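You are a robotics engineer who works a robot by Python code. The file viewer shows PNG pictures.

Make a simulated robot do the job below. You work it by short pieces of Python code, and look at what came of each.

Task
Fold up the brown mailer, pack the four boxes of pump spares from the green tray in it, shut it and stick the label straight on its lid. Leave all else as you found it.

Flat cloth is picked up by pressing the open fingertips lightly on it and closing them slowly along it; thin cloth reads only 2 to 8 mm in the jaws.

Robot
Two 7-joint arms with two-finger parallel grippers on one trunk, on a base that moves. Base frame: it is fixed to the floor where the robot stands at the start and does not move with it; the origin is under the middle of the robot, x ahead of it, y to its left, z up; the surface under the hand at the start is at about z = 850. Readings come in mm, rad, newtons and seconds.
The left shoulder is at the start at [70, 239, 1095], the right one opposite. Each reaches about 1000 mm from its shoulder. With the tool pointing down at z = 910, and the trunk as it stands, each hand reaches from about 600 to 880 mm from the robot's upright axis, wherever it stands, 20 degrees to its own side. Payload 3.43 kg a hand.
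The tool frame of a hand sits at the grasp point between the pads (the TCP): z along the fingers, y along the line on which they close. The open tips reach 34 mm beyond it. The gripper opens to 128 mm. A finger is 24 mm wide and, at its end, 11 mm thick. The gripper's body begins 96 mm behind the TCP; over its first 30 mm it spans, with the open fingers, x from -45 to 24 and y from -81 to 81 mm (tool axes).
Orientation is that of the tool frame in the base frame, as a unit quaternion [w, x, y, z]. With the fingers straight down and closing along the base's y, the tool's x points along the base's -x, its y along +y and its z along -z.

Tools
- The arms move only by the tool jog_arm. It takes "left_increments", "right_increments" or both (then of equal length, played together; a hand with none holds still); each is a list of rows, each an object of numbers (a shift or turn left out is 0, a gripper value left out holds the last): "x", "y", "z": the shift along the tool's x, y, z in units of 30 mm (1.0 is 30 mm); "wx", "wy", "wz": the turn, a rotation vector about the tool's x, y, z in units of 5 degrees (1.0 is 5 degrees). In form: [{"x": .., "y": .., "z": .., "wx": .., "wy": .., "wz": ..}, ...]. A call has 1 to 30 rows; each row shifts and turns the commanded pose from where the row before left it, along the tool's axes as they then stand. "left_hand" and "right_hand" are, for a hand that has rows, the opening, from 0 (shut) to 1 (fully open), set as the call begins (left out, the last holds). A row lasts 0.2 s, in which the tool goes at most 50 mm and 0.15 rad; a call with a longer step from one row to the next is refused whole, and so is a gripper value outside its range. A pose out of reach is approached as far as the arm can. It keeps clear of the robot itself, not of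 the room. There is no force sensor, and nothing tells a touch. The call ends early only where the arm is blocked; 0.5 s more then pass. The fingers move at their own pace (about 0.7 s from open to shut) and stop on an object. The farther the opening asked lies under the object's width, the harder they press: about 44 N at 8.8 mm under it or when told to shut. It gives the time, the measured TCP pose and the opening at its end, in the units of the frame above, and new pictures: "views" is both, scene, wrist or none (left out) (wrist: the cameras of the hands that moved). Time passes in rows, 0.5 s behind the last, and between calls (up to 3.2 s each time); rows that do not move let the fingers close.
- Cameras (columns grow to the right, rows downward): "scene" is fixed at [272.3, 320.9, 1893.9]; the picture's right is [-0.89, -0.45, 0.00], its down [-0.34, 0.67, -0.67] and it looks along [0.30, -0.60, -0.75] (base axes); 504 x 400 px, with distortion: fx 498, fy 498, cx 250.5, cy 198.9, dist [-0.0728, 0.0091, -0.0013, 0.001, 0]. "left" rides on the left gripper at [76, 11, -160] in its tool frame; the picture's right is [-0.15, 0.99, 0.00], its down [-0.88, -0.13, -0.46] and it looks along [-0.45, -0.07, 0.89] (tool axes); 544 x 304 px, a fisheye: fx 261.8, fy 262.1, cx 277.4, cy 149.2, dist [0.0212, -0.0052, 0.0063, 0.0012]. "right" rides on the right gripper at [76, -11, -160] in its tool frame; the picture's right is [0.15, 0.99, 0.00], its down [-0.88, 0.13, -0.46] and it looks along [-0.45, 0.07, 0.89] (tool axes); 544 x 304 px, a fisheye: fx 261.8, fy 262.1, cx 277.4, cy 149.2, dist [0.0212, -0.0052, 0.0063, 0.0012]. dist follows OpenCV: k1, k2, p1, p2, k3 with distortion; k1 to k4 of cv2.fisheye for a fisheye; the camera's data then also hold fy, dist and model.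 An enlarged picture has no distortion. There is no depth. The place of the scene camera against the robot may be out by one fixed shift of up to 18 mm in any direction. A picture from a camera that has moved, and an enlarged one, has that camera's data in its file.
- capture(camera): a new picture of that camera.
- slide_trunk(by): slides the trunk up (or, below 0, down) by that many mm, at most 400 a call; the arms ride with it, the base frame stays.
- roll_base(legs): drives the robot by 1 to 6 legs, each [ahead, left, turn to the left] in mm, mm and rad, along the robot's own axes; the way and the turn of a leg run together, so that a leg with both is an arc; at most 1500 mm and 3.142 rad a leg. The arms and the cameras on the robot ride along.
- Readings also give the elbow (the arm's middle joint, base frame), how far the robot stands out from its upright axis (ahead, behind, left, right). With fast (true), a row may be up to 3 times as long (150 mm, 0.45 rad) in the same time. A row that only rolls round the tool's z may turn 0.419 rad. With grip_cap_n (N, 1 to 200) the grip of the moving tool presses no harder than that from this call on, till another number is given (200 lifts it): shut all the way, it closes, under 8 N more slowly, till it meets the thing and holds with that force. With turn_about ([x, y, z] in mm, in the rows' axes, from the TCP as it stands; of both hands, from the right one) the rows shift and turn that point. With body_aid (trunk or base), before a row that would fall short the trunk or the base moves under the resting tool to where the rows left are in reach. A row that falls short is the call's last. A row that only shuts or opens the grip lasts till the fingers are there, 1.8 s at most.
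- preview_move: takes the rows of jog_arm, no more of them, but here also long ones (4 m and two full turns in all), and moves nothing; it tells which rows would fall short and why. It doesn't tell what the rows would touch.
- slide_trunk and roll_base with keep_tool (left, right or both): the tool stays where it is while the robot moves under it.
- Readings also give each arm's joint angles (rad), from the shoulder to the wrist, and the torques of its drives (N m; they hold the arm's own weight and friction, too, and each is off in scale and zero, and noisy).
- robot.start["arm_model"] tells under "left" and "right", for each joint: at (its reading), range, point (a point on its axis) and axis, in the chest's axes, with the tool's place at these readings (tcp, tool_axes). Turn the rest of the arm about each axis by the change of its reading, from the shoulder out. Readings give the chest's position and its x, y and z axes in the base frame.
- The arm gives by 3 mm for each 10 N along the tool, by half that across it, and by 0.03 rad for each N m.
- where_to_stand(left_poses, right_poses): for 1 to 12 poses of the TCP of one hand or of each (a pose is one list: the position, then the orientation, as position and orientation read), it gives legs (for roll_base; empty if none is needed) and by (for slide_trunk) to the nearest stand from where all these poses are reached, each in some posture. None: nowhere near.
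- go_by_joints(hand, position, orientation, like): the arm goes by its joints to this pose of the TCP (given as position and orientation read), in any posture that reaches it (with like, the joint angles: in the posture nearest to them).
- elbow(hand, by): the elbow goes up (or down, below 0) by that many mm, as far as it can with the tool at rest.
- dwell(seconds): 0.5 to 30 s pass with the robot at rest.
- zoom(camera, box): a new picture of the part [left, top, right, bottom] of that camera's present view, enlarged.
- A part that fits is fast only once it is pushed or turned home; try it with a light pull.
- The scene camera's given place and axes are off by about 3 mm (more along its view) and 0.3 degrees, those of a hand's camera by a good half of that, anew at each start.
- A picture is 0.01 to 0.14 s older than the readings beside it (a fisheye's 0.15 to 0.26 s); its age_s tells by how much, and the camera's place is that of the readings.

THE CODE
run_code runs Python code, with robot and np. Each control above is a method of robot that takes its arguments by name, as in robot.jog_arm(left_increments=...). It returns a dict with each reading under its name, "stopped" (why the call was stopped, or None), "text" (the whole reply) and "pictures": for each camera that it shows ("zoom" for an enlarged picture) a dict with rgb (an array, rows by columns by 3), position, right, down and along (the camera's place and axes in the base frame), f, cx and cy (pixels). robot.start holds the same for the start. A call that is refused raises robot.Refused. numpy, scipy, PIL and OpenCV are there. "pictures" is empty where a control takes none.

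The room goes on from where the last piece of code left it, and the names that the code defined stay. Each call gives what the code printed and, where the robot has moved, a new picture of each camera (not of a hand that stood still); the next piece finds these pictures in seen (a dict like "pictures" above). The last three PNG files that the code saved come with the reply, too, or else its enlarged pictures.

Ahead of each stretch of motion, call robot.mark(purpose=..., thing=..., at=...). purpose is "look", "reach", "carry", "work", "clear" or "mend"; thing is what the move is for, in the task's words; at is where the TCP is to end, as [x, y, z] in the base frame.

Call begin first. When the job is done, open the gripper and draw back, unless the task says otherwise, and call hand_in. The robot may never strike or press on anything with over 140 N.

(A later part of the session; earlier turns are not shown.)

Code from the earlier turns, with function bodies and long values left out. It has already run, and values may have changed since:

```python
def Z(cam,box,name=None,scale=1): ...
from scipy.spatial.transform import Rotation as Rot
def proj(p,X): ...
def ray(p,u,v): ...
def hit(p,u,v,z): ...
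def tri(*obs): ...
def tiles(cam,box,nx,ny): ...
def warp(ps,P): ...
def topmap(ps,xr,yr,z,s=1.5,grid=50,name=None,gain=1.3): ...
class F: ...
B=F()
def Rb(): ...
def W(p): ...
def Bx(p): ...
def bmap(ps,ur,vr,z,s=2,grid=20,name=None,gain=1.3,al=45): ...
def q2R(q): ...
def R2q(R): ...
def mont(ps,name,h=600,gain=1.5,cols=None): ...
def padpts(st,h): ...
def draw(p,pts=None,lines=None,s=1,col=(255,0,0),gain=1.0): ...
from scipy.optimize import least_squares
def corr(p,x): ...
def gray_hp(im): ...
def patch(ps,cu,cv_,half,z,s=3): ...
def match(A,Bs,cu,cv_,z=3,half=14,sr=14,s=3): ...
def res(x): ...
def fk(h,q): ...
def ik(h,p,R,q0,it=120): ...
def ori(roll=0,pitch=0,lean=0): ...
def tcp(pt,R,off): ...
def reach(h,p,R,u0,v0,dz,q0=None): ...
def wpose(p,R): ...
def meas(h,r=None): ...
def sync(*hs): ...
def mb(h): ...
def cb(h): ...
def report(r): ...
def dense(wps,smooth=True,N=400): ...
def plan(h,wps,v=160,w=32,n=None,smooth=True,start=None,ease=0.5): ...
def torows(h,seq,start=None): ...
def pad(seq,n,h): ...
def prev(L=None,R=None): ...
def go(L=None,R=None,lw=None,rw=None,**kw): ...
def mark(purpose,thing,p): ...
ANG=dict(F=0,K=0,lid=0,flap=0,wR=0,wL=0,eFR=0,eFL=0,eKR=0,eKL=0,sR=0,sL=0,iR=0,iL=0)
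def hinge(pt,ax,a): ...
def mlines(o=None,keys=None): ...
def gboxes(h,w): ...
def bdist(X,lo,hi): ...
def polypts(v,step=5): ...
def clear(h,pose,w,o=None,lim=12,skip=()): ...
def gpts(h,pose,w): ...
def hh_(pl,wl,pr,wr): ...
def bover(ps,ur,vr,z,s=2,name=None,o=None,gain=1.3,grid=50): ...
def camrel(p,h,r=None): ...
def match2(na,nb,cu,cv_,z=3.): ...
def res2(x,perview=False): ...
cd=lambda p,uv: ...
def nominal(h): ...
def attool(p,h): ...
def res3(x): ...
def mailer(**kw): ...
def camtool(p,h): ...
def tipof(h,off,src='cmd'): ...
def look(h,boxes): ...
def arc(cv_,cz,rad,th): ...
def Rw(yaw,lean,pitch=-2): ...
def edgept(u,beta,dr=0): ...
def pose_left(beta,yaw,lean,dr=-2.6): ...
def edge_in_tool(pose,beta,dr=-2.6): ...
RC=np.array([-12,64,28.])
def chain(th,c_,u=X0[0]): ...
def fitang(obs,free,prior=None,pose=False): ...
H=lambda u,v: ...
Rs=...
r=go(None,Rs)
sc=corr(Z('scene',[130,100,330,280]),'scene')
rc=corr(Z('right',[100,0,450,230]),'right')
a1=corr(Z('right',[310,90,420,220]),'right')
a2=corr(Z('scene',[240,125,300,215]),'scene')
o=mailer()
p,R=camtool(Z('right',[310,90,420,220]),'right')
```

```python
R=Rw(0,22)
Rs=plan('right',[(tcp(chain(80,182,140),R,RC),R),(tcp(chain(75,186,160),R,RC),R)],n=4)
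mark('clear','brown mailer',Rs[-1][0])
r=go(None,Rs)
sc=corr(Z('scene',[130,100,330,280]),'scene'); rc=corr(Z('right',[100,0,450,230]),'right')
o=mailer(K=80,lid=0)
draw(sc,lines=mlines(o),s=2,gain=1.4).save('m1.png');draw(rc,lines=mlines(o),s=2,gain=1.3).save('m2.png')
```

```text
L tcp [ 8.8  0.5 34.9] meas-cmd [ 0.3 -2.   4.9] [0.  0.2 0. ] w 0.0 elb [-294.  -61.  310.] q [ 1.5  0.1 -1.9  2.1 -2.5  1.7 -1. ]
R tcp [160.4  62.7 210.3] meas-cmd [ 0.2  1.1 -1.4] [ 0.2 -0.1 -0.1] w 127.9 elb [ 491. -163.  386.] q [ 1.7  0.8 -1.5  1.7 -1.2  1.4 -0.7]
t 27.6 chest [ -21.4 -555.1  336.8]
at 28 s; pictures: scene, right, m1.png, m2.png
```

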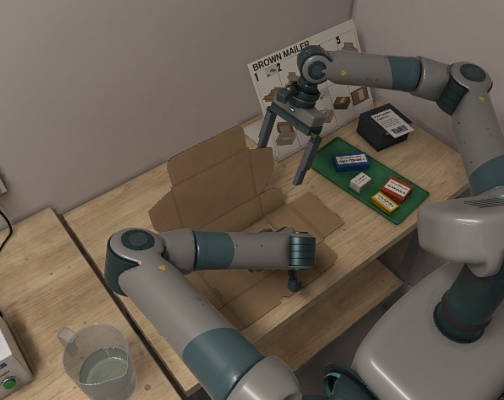

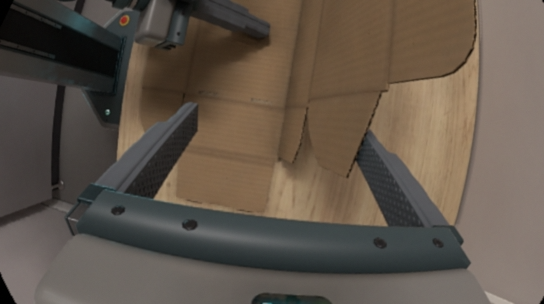

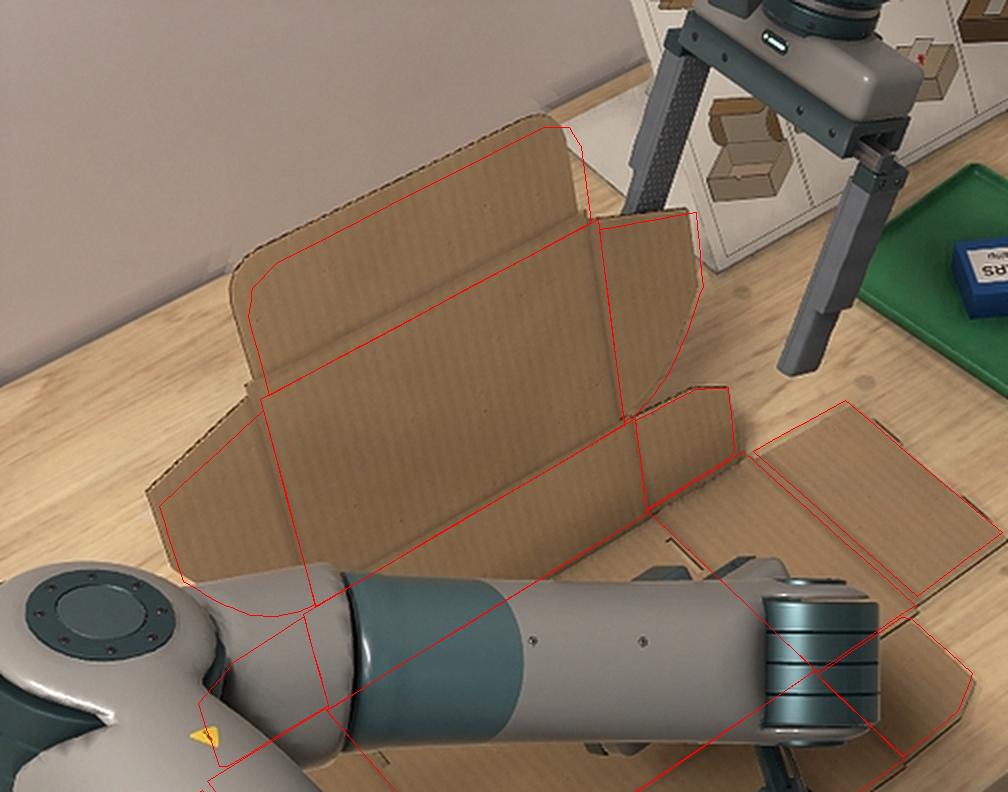

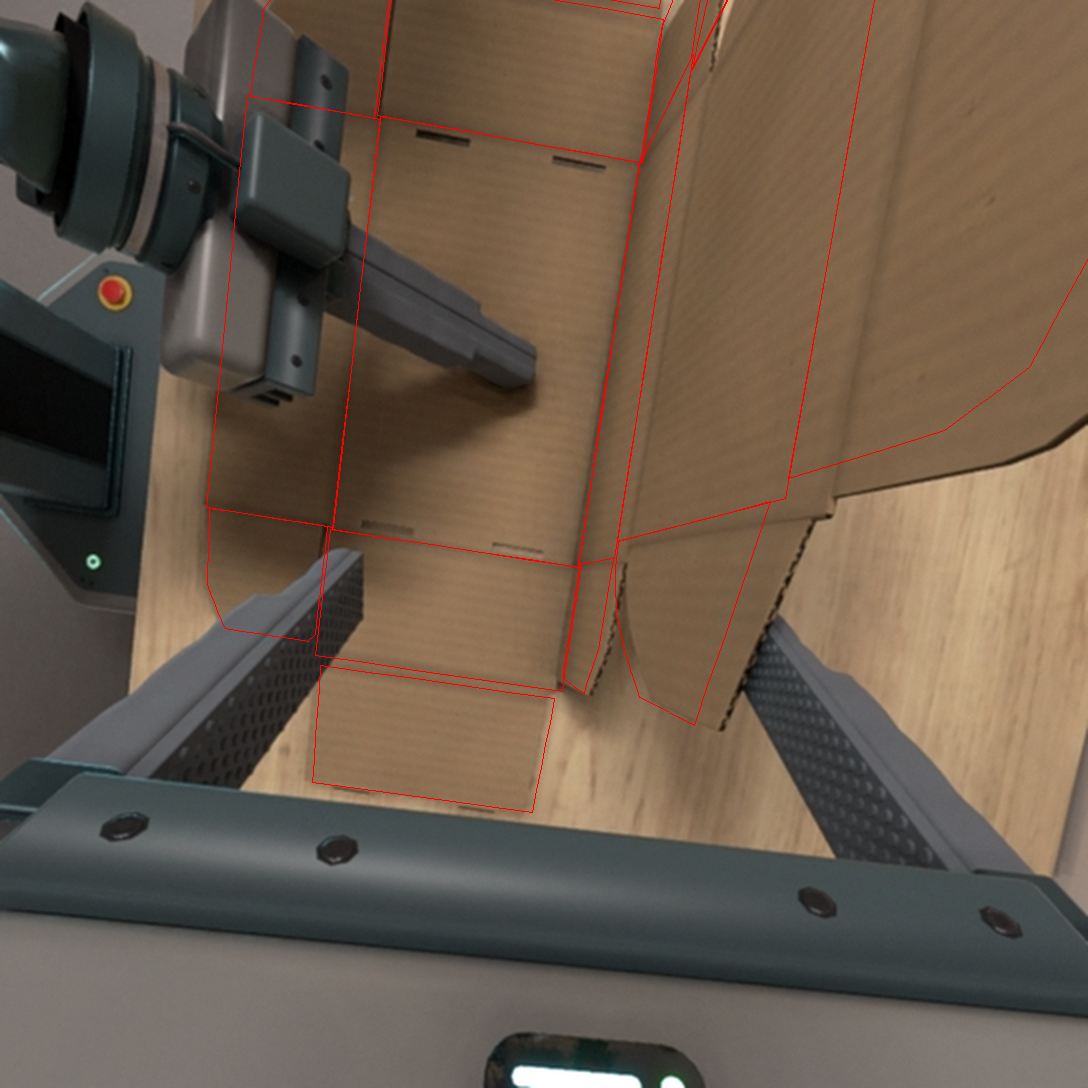

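```python
from scipy.ndimage import map_coordinates, gaussian_filter1d
def darkline(p,a,b,segs=2,sr=4.,f0=0.1,f1=0.9,wid=0.6):
    """a,b in box frame; returns pixel points on the darkest line near the projected edge (sr, wid in mm)"""
    g=np.log(p['rgb'].astype(float).mean(-1)+8); out=[]
    fr=np.linspace(f0,f1,segs+1)
    for s in range(segs):
        X=W(np.linspace(a+(b-a)*fr[s],a+(b-a)*fr[s+1],40)); uv=proj(p,X)
        t=uv[-1]-uv[0]; t/=np.linalg.norm(t); n=np.array([-t[1],t[0]]); k=p['f']/np.linalg.norm(X.mean(0)-p['position'])
        off=np.arange(-sr*k,sr*k,0.25); Q=uv[None]+off[:,None,None]*n
        if Q.min()<0 or Q[...,0].max()>g.shape[1]-1 or Q[...,1].max()>g.shape[0]-1: continue
        pr=map_coordinates(g,[Q[...,1],Q[...,0]],order=1).mean(1)
        pr=gaussian_filter1d(pr,wid*k*4)-gaussian_filter1d(pr,wid*k*12)
        out.append(uv.mean(0)+n*off[pr.argmin()])
    return out
def autofit(pics,edges,free,pose=False,sr=4.,it=2,show=None):
    for _ in range(it):
        o=mailer(); obs=[]
        for p in pics:
            for k,ij,f0,f1 in edges:
                obs+=[(p,k,ij,uv) for uv in darkline(p,o[k][ij[0]],o[k][ij[1]],sr=sr,f0=f0,f1=f1)]
        x=fitang(obs,free,pose=pose); ANG.update(zip(free,x)); sr=max(2.5,sr/2)
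    return obs
a3=corr(Z('right',[270,0,470,200]),'right')
ANG.update(K=77,lid=0,wR=2,flap=0)
draw(a3,lines=mlines(),s=2,gain=1.3).save('m1.png')
mont([Z('right',[320,70,410,190])],'m2.png',h=1088,gain=1.4)
```

```text
at 28 s; pictures: m1.png, m2.png
```

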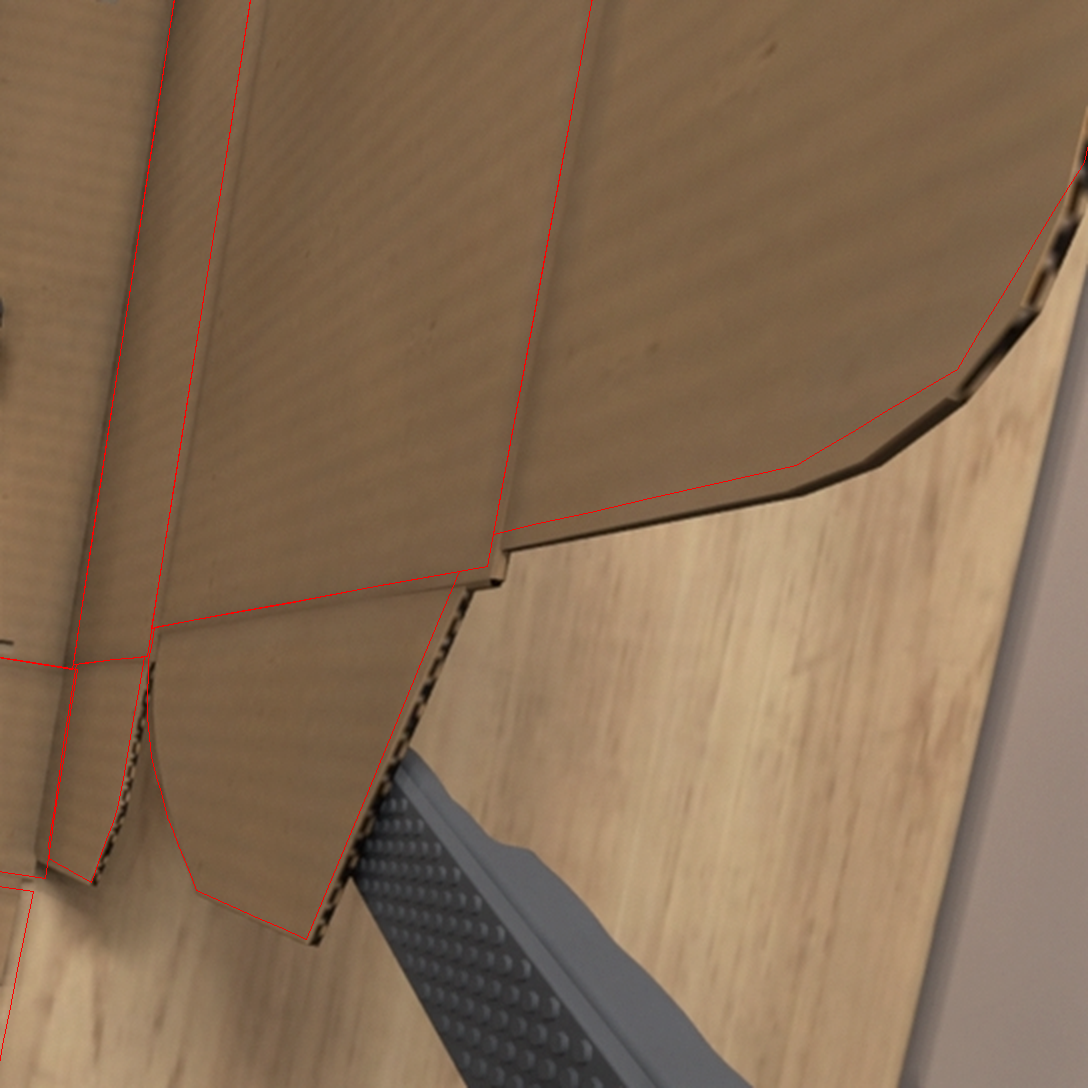

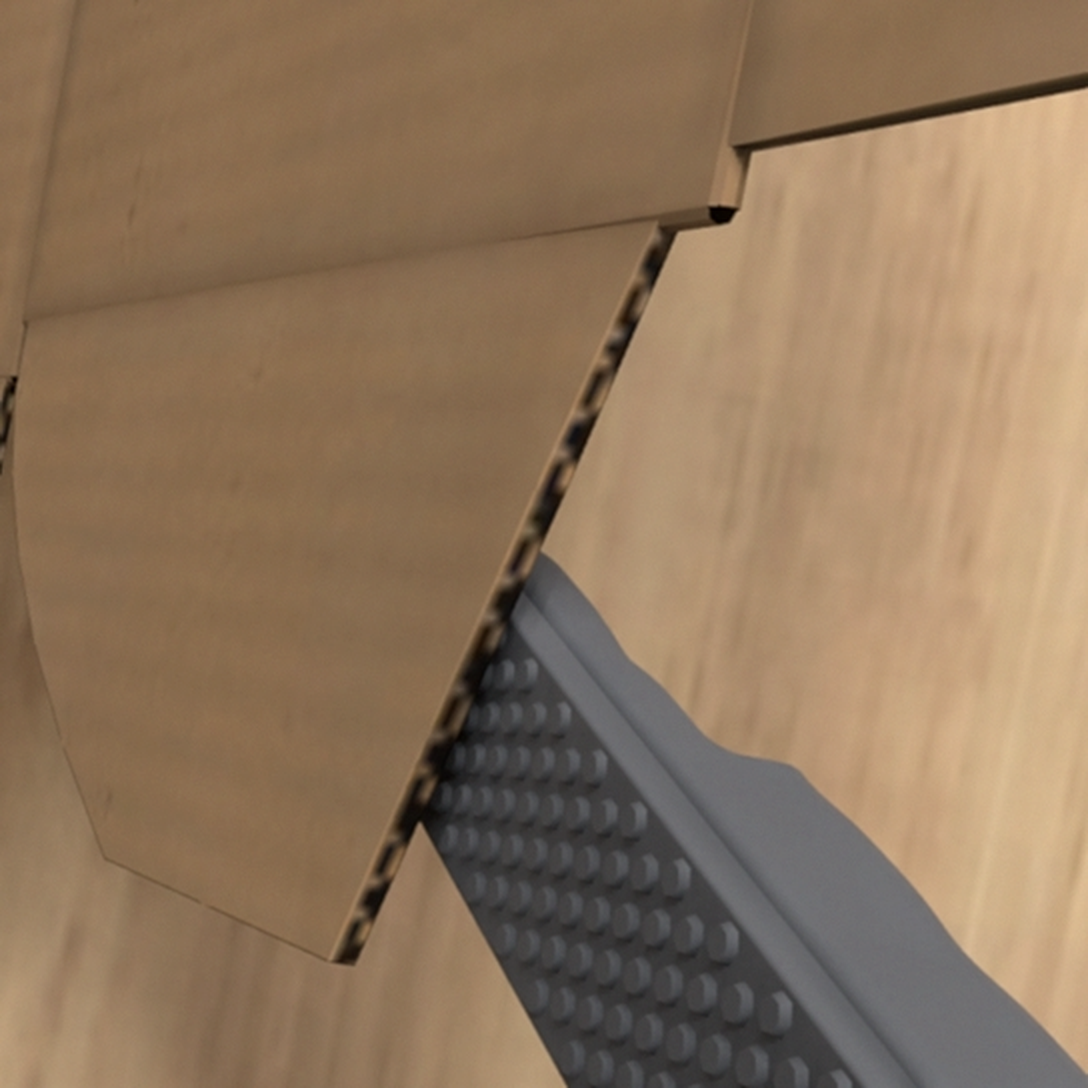

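```python
RL2=ori(0,8,-33); PIN=[12,9,34]
p0=tipof('left',[12,0,34])
Ls=plan('left',[(tcp([6,18,12],ori(0,41,-3),[12,0,34]),ori(0,41,-3)),(tcp([-24,36,12],ori(0,12,-30),PIN),ori(0,12,-30)),(tcp([-28,40,4],RL2,PIN),RL2),(tcp([-28,40,-3],RL2,PIN),RL2)],v=60,w=32)
print(len(Ls),[hh_(p,0,cb('right'),128) for p in Ls]); print([clear('left',p,0,skip=('base',),lim=20) for p in Ls])
RF=ori(-90,2.2); WF=96; NEAR=[0,-WF/2,34]
R=Rw(0,22)
wps=[(tcp(chain(64,190,172),R,RC),R),(tcp(chain(58,192,215),R,RC),R),(tcp([225,60,175],Rw(0,18),RC),Rw(0,18)),(tcp([130,-150,90],Rw(0,6,1),NEAR),Rw(0,6,1)),(tcp([62,-165,14],RF,NEAR),RF)]
Rs=plan('right',wps,v=170)
print(len(Rs),[hh_(Ls[-1],0,p,128) for p in Rs]); print([clear('right',p,128,mailer(K=50),lim=15) for p in Rs])
prev(Ls,None); prev(None,Rs)
```

```text
11 [80.7, 79.5, 89.1, 101.5, 114.5, 127.2, 139.6, 152.1, 165.7, 175.9, 177.1]
[[], [], [], [], [], [], [], [], [('K', 'f+0', 17.9)], [('K', 'f+0', 13.1), ('wL', 'body', 18.9)], [('K', 'f+0', 12.6), ('wL', 'body', 18.2), ('eKL', 'body', 16.9)]]
16 [178.2, 193.7, 222.5, 233.4, 236.3, 240.3, 239.4, 230.2, 213.4, 195.9, 180.0, 161.8, 144.2, 122.6, 99.8, 86.4]
[[], [], [], [], [], [], [], [], [], [], [], [], [], [], [], []]
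preview: every row is in reach
preview: right hand would fall short: row 15, 16 (row 15: the arm would meet the other arm; short by 28.0 mm and 0.035 rad; the last pose is in reach with the trunk moved by -100.0 mm; with body_aid the robot looks for a place from which the rows are in reach)
at 28 s; pictures: scene
```

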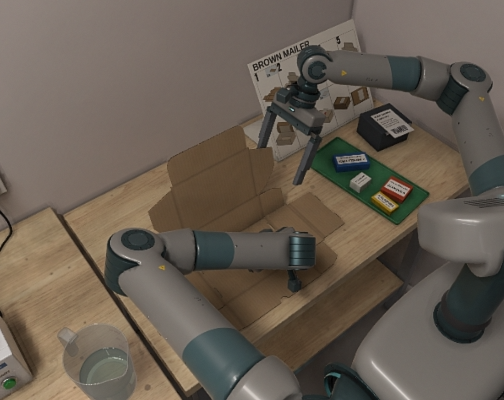

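```python
mark('reach','brown mailer',Ls[-1][0])
r=go(Ls,None)
Rs=plan('right',[(tcp(chain(66,189,166),R,RC),R),(tcp(chain(58,191,180),R,RC),R),(tcp(chain(56,191,222),R,RC),R)],v=90)
print([clear('right',p,128,mailer(K=58),lim=10) for p in Rs])
if prev(None,Rs):
    mark('clear','brown mailer',Rs[-1][0])
    r=go(None,Rs)
    sc=corr(Z('scene',[110,100,330,290]),'scene')
    ANG.update(K=50,lid=0,wR=0)
    draw(sc,lines=mlines(),s=2,gain=1.4).save('m1.png')
```

```text
L tcp [-39.9  46.9  36.8] meas-cmd [-0.2 -0.2  5.3] [ 0.1 -0.3  0.1] w 0.0 elb [-473. -118.  289.] q [ 1.5  0.6 -1.7  1.8 -1.7  0.8 -1.8]
R tcp [160.6  62.7 210.4] meas-cmd [ 0.4  1.2 -1.3] [ 0.3 -0.2 -0.1] w 127.9 elb [ 492. -163.  386.] q [ 1.7  0.8 -1.5  1.7 -1.2  1.4 -0.7]
t 30.1 chest [ -22.5 -553.7  337.9]
[[], [], [('wR', 'f+0', 1.0)], [('wR', 'f+0', -3.5)], [('wR', 'f+0', 3.1)], [], []]
preview: every row is in reach
L tcp [-39.9  47.   36.6] meas-cmd [-0.2 -0.1  5.1] [ 0.2 -0.4  0. ] w 0.0 elb [-476. -118.  288.] q [ 1.5  0.6 -1.7  1.8 -1.7  0.8 -1.8]
R tcp [221.9 121.  189.1] meas-cmd [-0.3  0.8 -1.3] [ 0.2 -0.1  0. ] w 127.9 elb [ 491. -161.  370.] q [ 1.7  0.8 -1.5  1.4 -1.2  1.5 -0.9]
t 32.0 chest [ -22.2 -553.6  337.7]
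at 32 s; pictures: scene, right, left, m1.png
```

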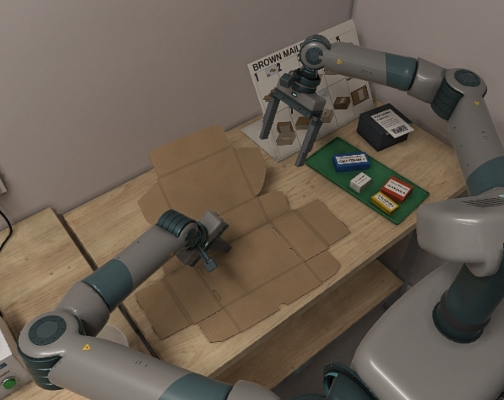

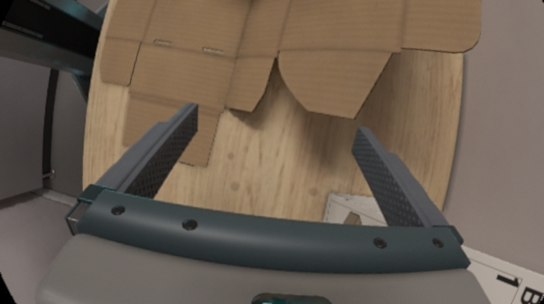

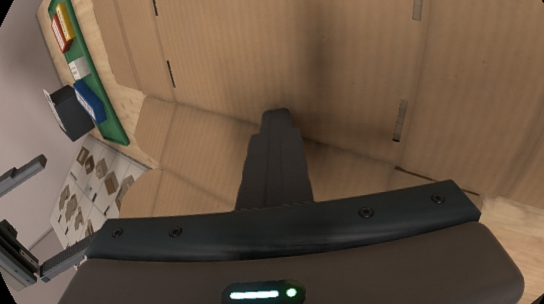

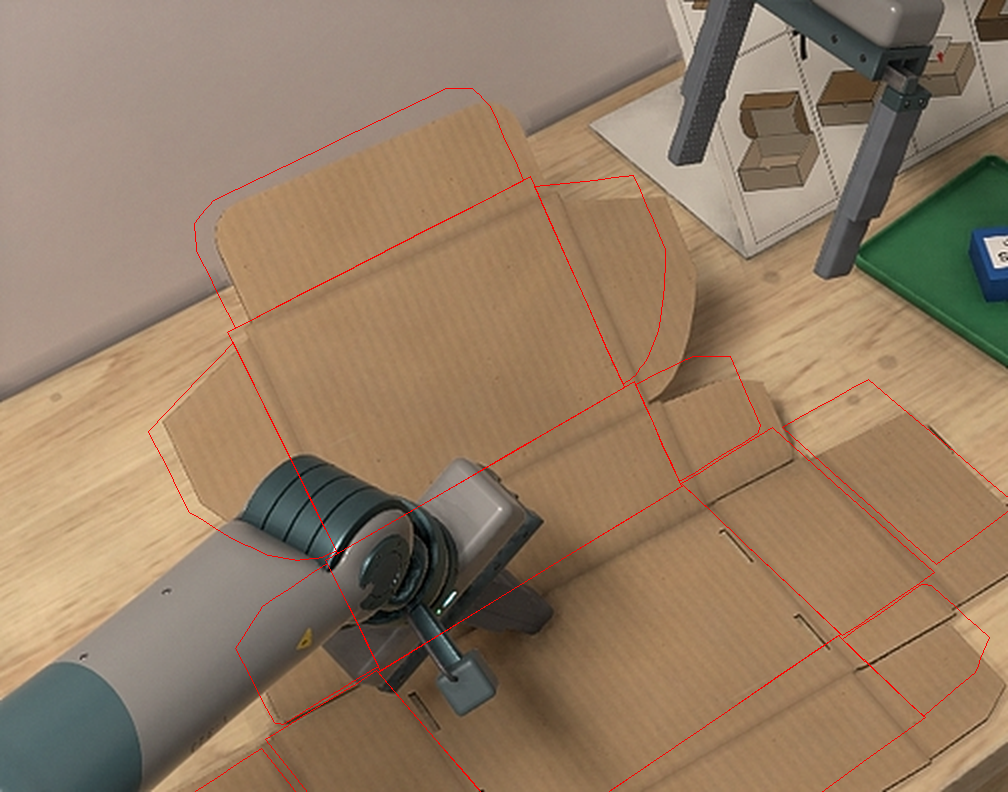

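```python
T0=(B.o.copy(),B.a)
def Tx(p):
    a=T0[1]; return (np.asarray(p,float)-T0[0])@np.stack([[np.sin(a),-np.cos(a),0],[np.cos(a),np.sin(a),0],[0,0,1]],1)
def moveB(du,dv,dth):
    B.o=W([du,dv,0]); B.a+=np.radians(dth); print('box in table frame',Tx(B.o),round(np.degrees(B.a-T0[1]),2))
S=corr(tiles('scene',[125,190,365,355],3,2),'scene')
moveB(0,-22,-1)
bover(S,(-300,300),(-190,120),2,2.4,'m1.png',grid=20)
Lt=corr(tiles('left',[60,0,540,200],4,2),'left')
bover(Lt,(-300,300),(-190,120),2,2.4,'m2.png',grid=20);
```

```text
box in table frame [ -0. -22.   0.] -1.0
at 32 s; pictures: m1.png, m2.png
```

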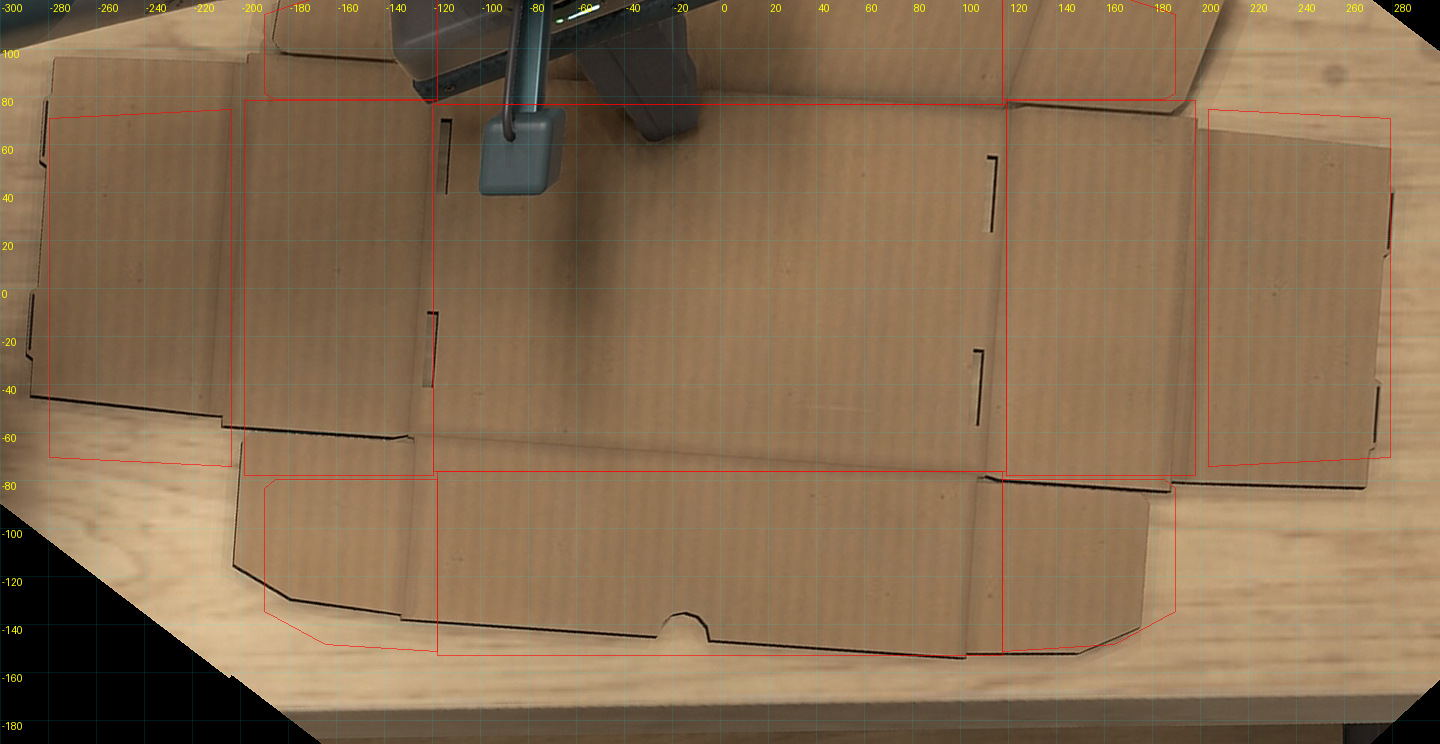

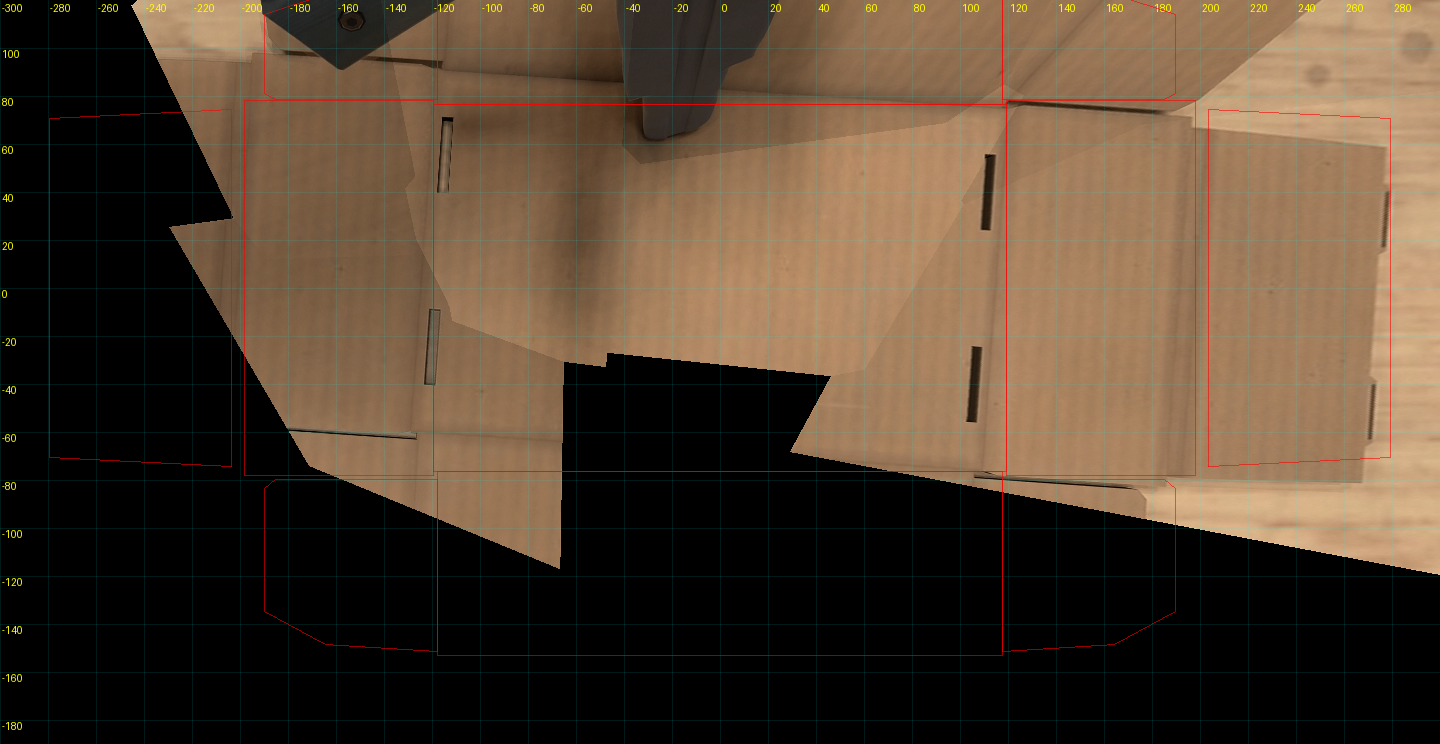

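```python
moveB(-4.6,7.2,-3.85)
ANG.update(K=46,lid=0)
bover(S,(-300,300),(-190,120),2,2.4,'m1.png',grid=20)
sc=corr(Z('scene',[110,100,330,290]),'scene'); rc=corr(Z('right',[90,0,500,200]),'right')
draw(sc,lines=mlines(),s=2,gain=1.4).save('m2.png');draw(rc,lines=mlines(),s=2,gain=1.4).save('m3.png')
print(tipof('left',PIN,'m'))
```

```text
box in table frame [ -4.5 -14.7   0. ] -4.85
[-28.   52.5   2.1]
at 32 s; pictures: m1.png, m2.png, m3.png
```

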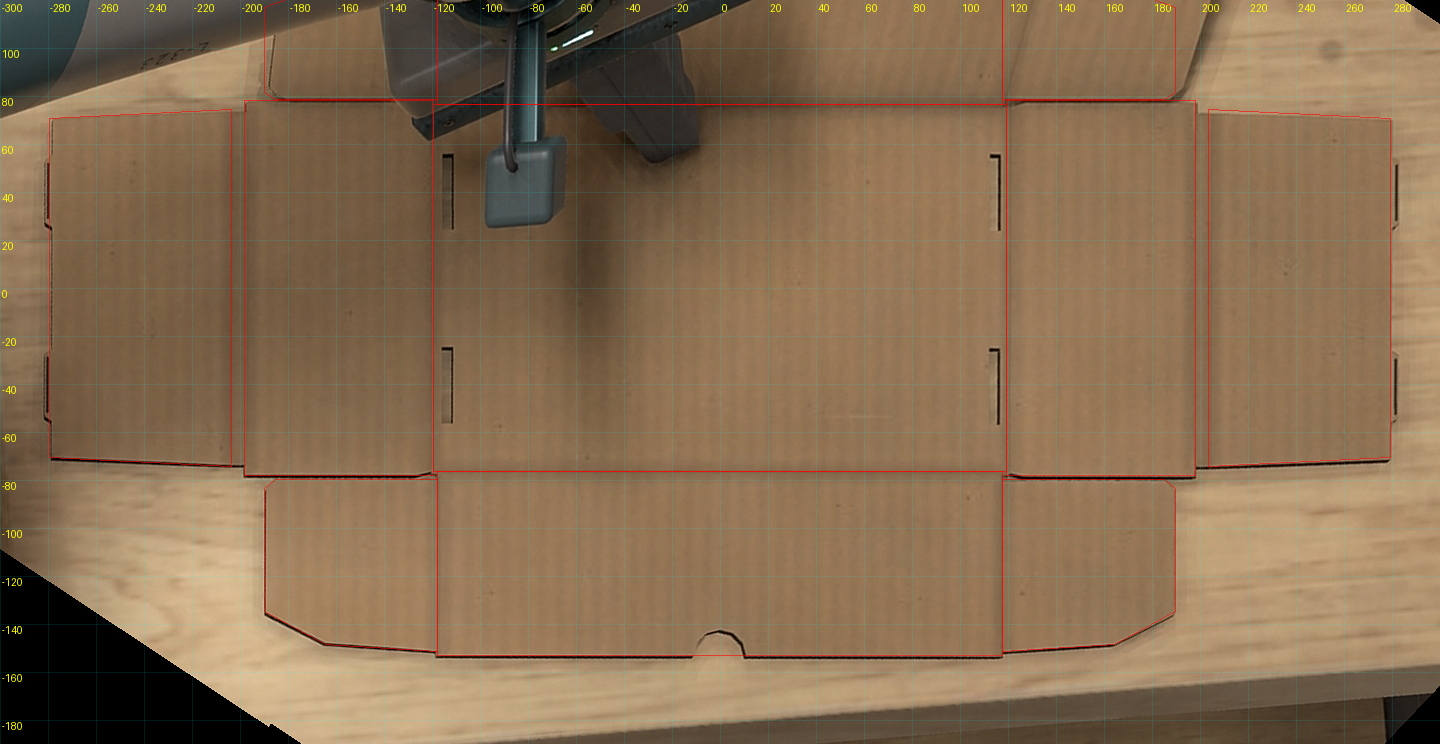

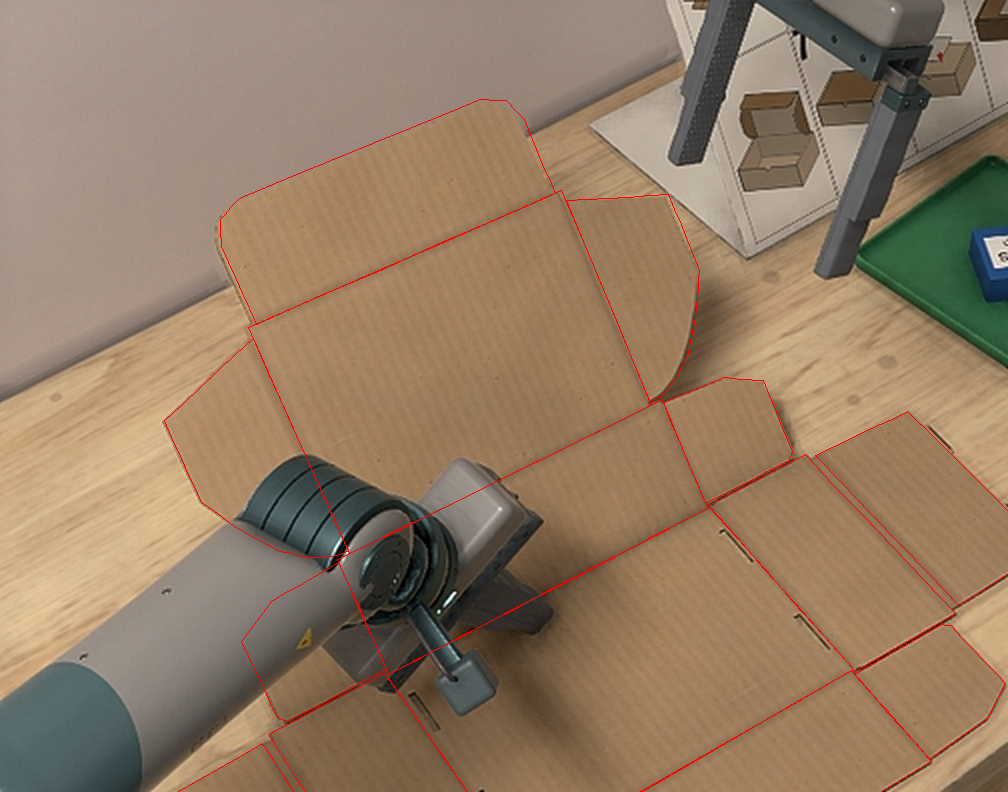

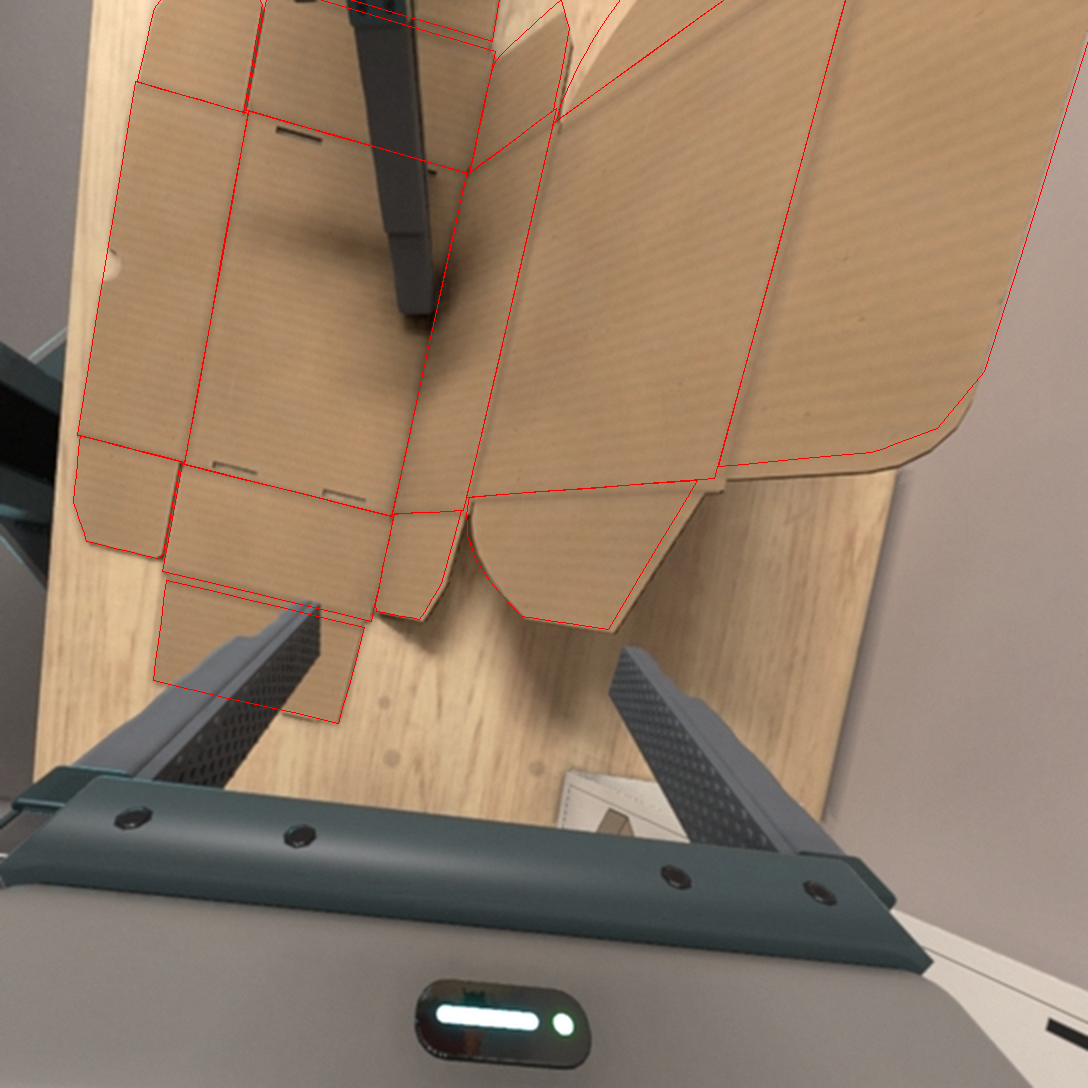

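```python
RF=Rw(-3,0,2.2); WF=96; NL=np.array([12,-WF/2,34.]); NR=np.array([-12,-WF/2,27.6])
wps=[(tcp([170,-70,125],Rw(0,13,0),NL),Rw(0,13,0)),(tcp([75,-158,55],Rw(-2,3,2),NL),Rw(-2,3,2)),(tcp([43,-160,9],RF,NL),RF)]
Rs=plan('right',wps,v=180)
print(len(Rs),[hh_(cb('left'),0,p,110) for p in Rs]); print([clear('right',p,110,lim=12) for p in Rs])
if prev(None,Rs):
    mark('reach','brown mailer',Rs[-1][0])
    r=go(None,Rs,rw=WF)
    t=tiles('right',[100,0,420,220],3,2); p,R=camtool(t[0],'right'); print('pad',p+R@NL,tipof('right',NL,'m'),tipof('right',NL))
    bover(corr(t,'right'),(-40,140),(-190,-40),2,6,'m1.png',grid=10)
```

```text
12 [233.6, 226.9, 222.0, 219.3, 208.8, 198.9, 183.7, 165.2, 147.7, 122.8, 88.1, 71.4]
[[], [], [], [], [], [], [], [], [], [], [], []]
preview: every row is in reach
L tcp [-40.7  58.5  36.5] meas-cmd [-0.4 -0.1  5. ] [ 0.2 -0.5  0. ] w 0.0 elb [-461. -143.  289.] q [ 1.5  0.6 -1.7  1.9 -1.7  0.8 -1.8]
R tcp [  57.7 -114.1   44. ] meas-cmd [ 0.2 -0.1 -0.8] [ 0.2  0.  -0. ] w 96.2 elb [377. -38. 345.] q [ 1.6  0.4 -1.8  2.3 -1.7  1.4  0.4]
t 35.6 chest [  28.3 -539.3  333.8]
pad [  42.8 -158.3    6.4] [  43.2 -160.     8.1] [  43. -160.    9.]
at 36 s; pictures: scene, right, m1.png
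```

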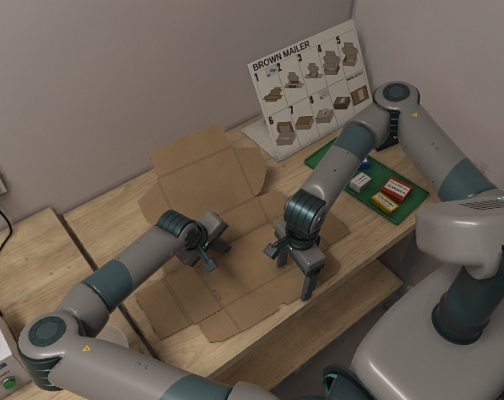

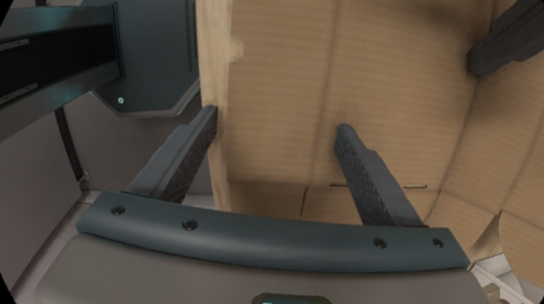

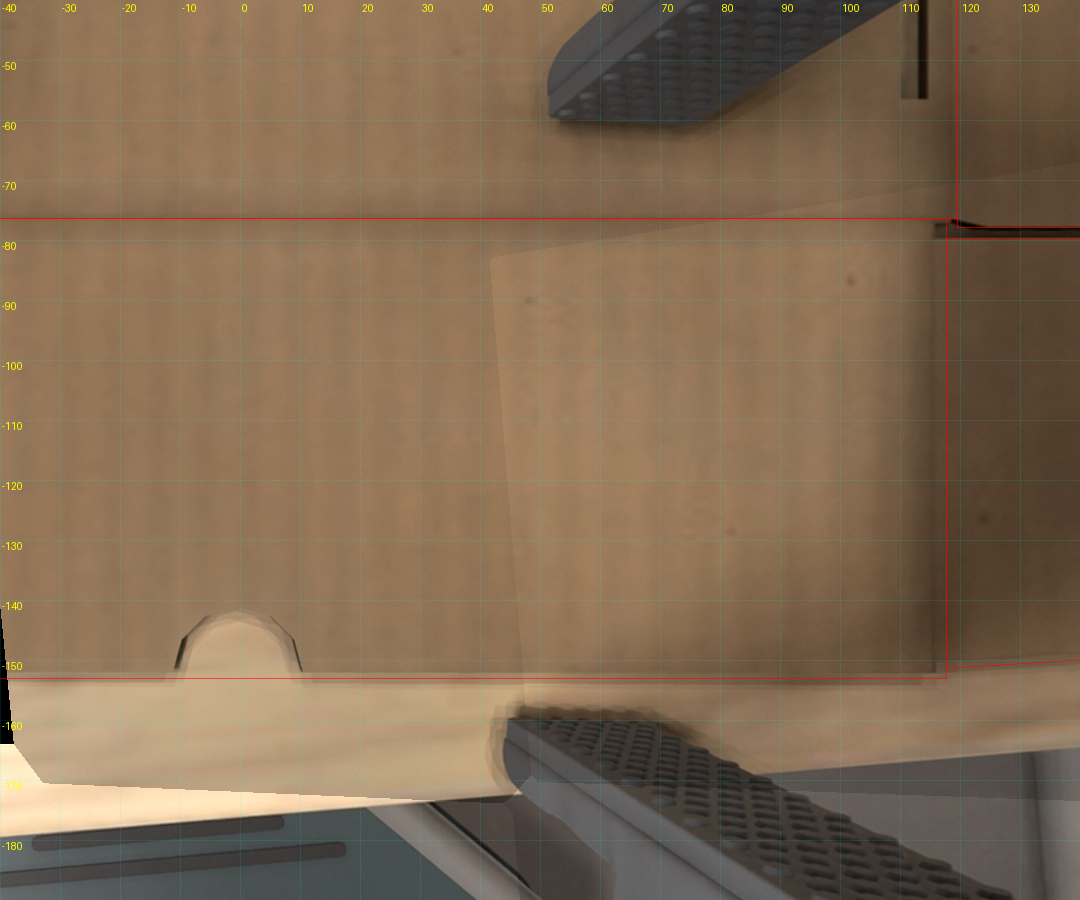

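```python
HV=-77.4
def fw(u,rad,th,out=0.,z0=0.):
    t=np.radians(th); return np.array([u,HV-rad*np.cos(t)-out*np.sin(t),z0+rad*np.sin(t)-out*np.cos(t)])
Rs=[(tcp(p,RF,NL),RF) for p in ([43,-159,3.5],[43,-157.5,-0.5],[43,-155,-0.7],[43,-152.2,-0.7],[43,-151.8,-0.7])]
for th in(1.5,5,10,16,22): Rs.append((tcp(fw(43,74.3,th,z0=-0.7),RF,NL),RF))
for th,lean,yaw in((26,4,-3),(29,9,-3),(32,14,-2.5),(35,15,0)):
    R=Rw(yaw,lean,2.2); Rs.append((tcp(fw(43,74.3,th,z0=-0.7),R,NL),R))
X=Rs[-1][0]+Rs[-1][1]@NR; print(X,fw(X[0],74.3,35,z0=-.7)); uR=X[0]
for th,rad,yaw in((40,74.5,3),(48,74.8,4),(57,75,4),(66,74.6,4)):
    R=Rw(yaw,15,2.2); Rs.append((tcp(fw(uR,rad,th,z0=-0.7),R,NR),R))
R=Rw(4,15,2.2); NC=np.array([-12,-WF/2,34.])
print(Rs[-1][0]+R@NC)
for th,rad in((74,67),(84,65),(96,63),(108,62),(119,62),(127,62),(130,62),(130,62),(124,62),(110,62),(95,62),(82,63)):
    Rs.append((tcp(fw(uR,rad,th,out=1.2,z0=1),R,NC),R))
print(len(Rs),[hh_(cb('left'),0,p,WF) for p in Rs]); print([ (p+R_@NC).round(1).tolist() for p,R_ in Rs[15:22]])
if prev(None,Rs):
    mark('work','brown mailer',Rs[-1][0])
    r=go(None,Rs)
    ANG.update(F=82)
    sc=corr(Z('scene',[170,210,360,350]),'scene'); rc=corr(Z('right',[100,0,420,220]),'right')
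    draw(sc,lines=mlines(),s=2,gain=1.4).save('m1.png');draw(rc,lines=mlines(),s=2,gain=1.4).save('m2.png')
```

```text
[  67.8 -138.5   41.9] [  67.8 -138.3   41.9]
[  66.2 -107.6   61.3]
30 [68.8, 66.5, 65.3, 64.0, 63.9, 64.7, 66.5, 69.1, 72.0, 74.9, 90.7, 103.5, 107.7, 103.3, 98.4, 94.0, 89.5, 84.8, 82.1, 77.7, 73.4, 70.4, 68.6, 67.0, 66.6, 66.6, 67.6, 70.1, 73.2, 77.4]
[[66.2, -127.3, 48.7], [66.2, -118.1, 56.0], [66.2, -107.6, 61.3], [67.8, -97.0, 65.1], [67.8, -85.4, 65.5], [67.8, -72.0, 63.8], [67.8, -59.4, 60.3]]
preview: every row is in reach
L tcp [-42.2  59.6  36. ] meas-cmd [-1.9  1.   4.5] [ 0.4 -0.4  0.2] w 0.0 elb [-462. -146.  294.] q [ 1.5  0.6 -1.7  1.8 -1.7  0.8 -1.8]
R tcp [ 63.  -39.1  99.2] meas-cmd [ 0.7  1.9 -1.7] [ 0.2 -0.1 -0.1] w 96.2 elb [462. -72. 356.] q [ 1.6  0.7 -1.7  2.2 -1.6  1.2 -0. ]
t 42.1 chest [  27.1 -539.4  338.5]
at 42 s; pictures: scene, right, m1.png, m2.png
```

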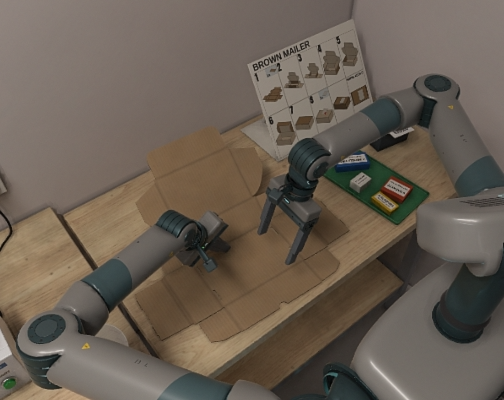

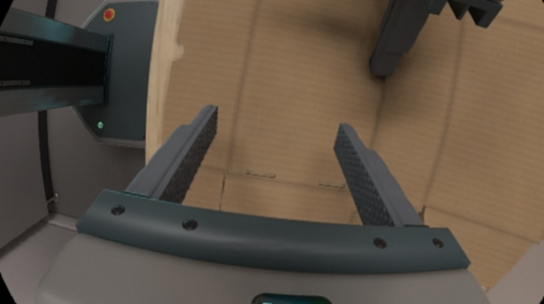

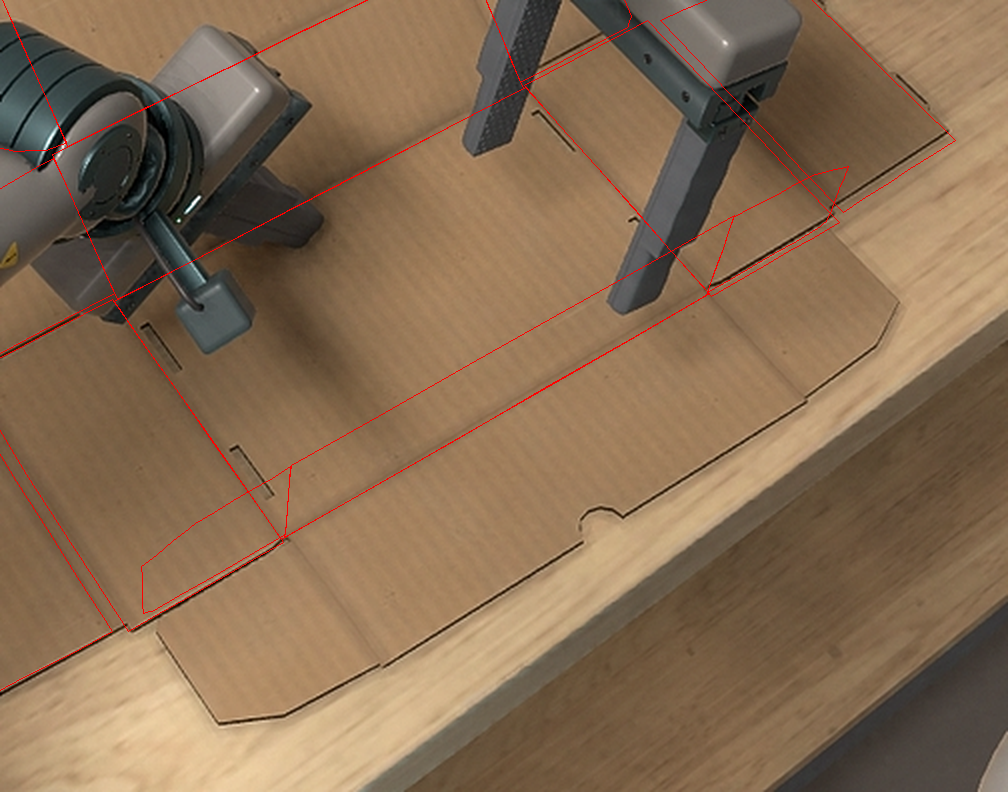

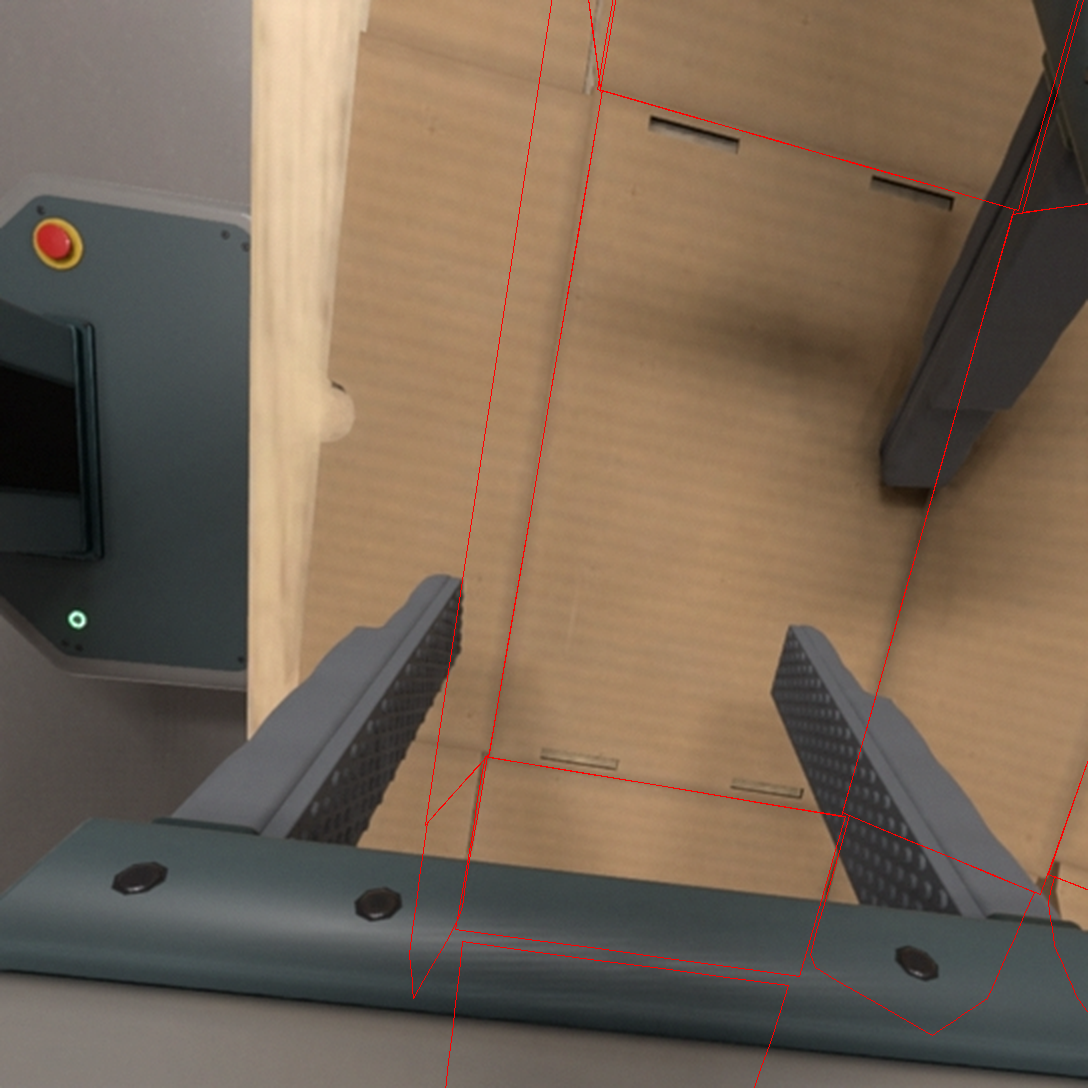

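```python
ANG.update(F=0)
moveB(0.3,0.6,0.9)
S=corr(tiles('scene',[125,190,365,355],3,2),'scene')
bover(S,(-300,300),(-190,120),2,2.4,'m1.png',grid=20)
t=tiles('right',[100,0,420,220],3,2)
bover(corr(t,'right'),(-140,200),(-190,90),2,3.5,'m2.png',grid=20)
mont([Z('scene',[285,255,335,300]),Z('scene',[195,305,245,350])],'m3.png',h=600,gain=1.4)
```

```text
box in table frame [ -4.1 -14.1   0. ] -3.95
at 42 s; pictures: m1.png, m2.png, m3.png
```

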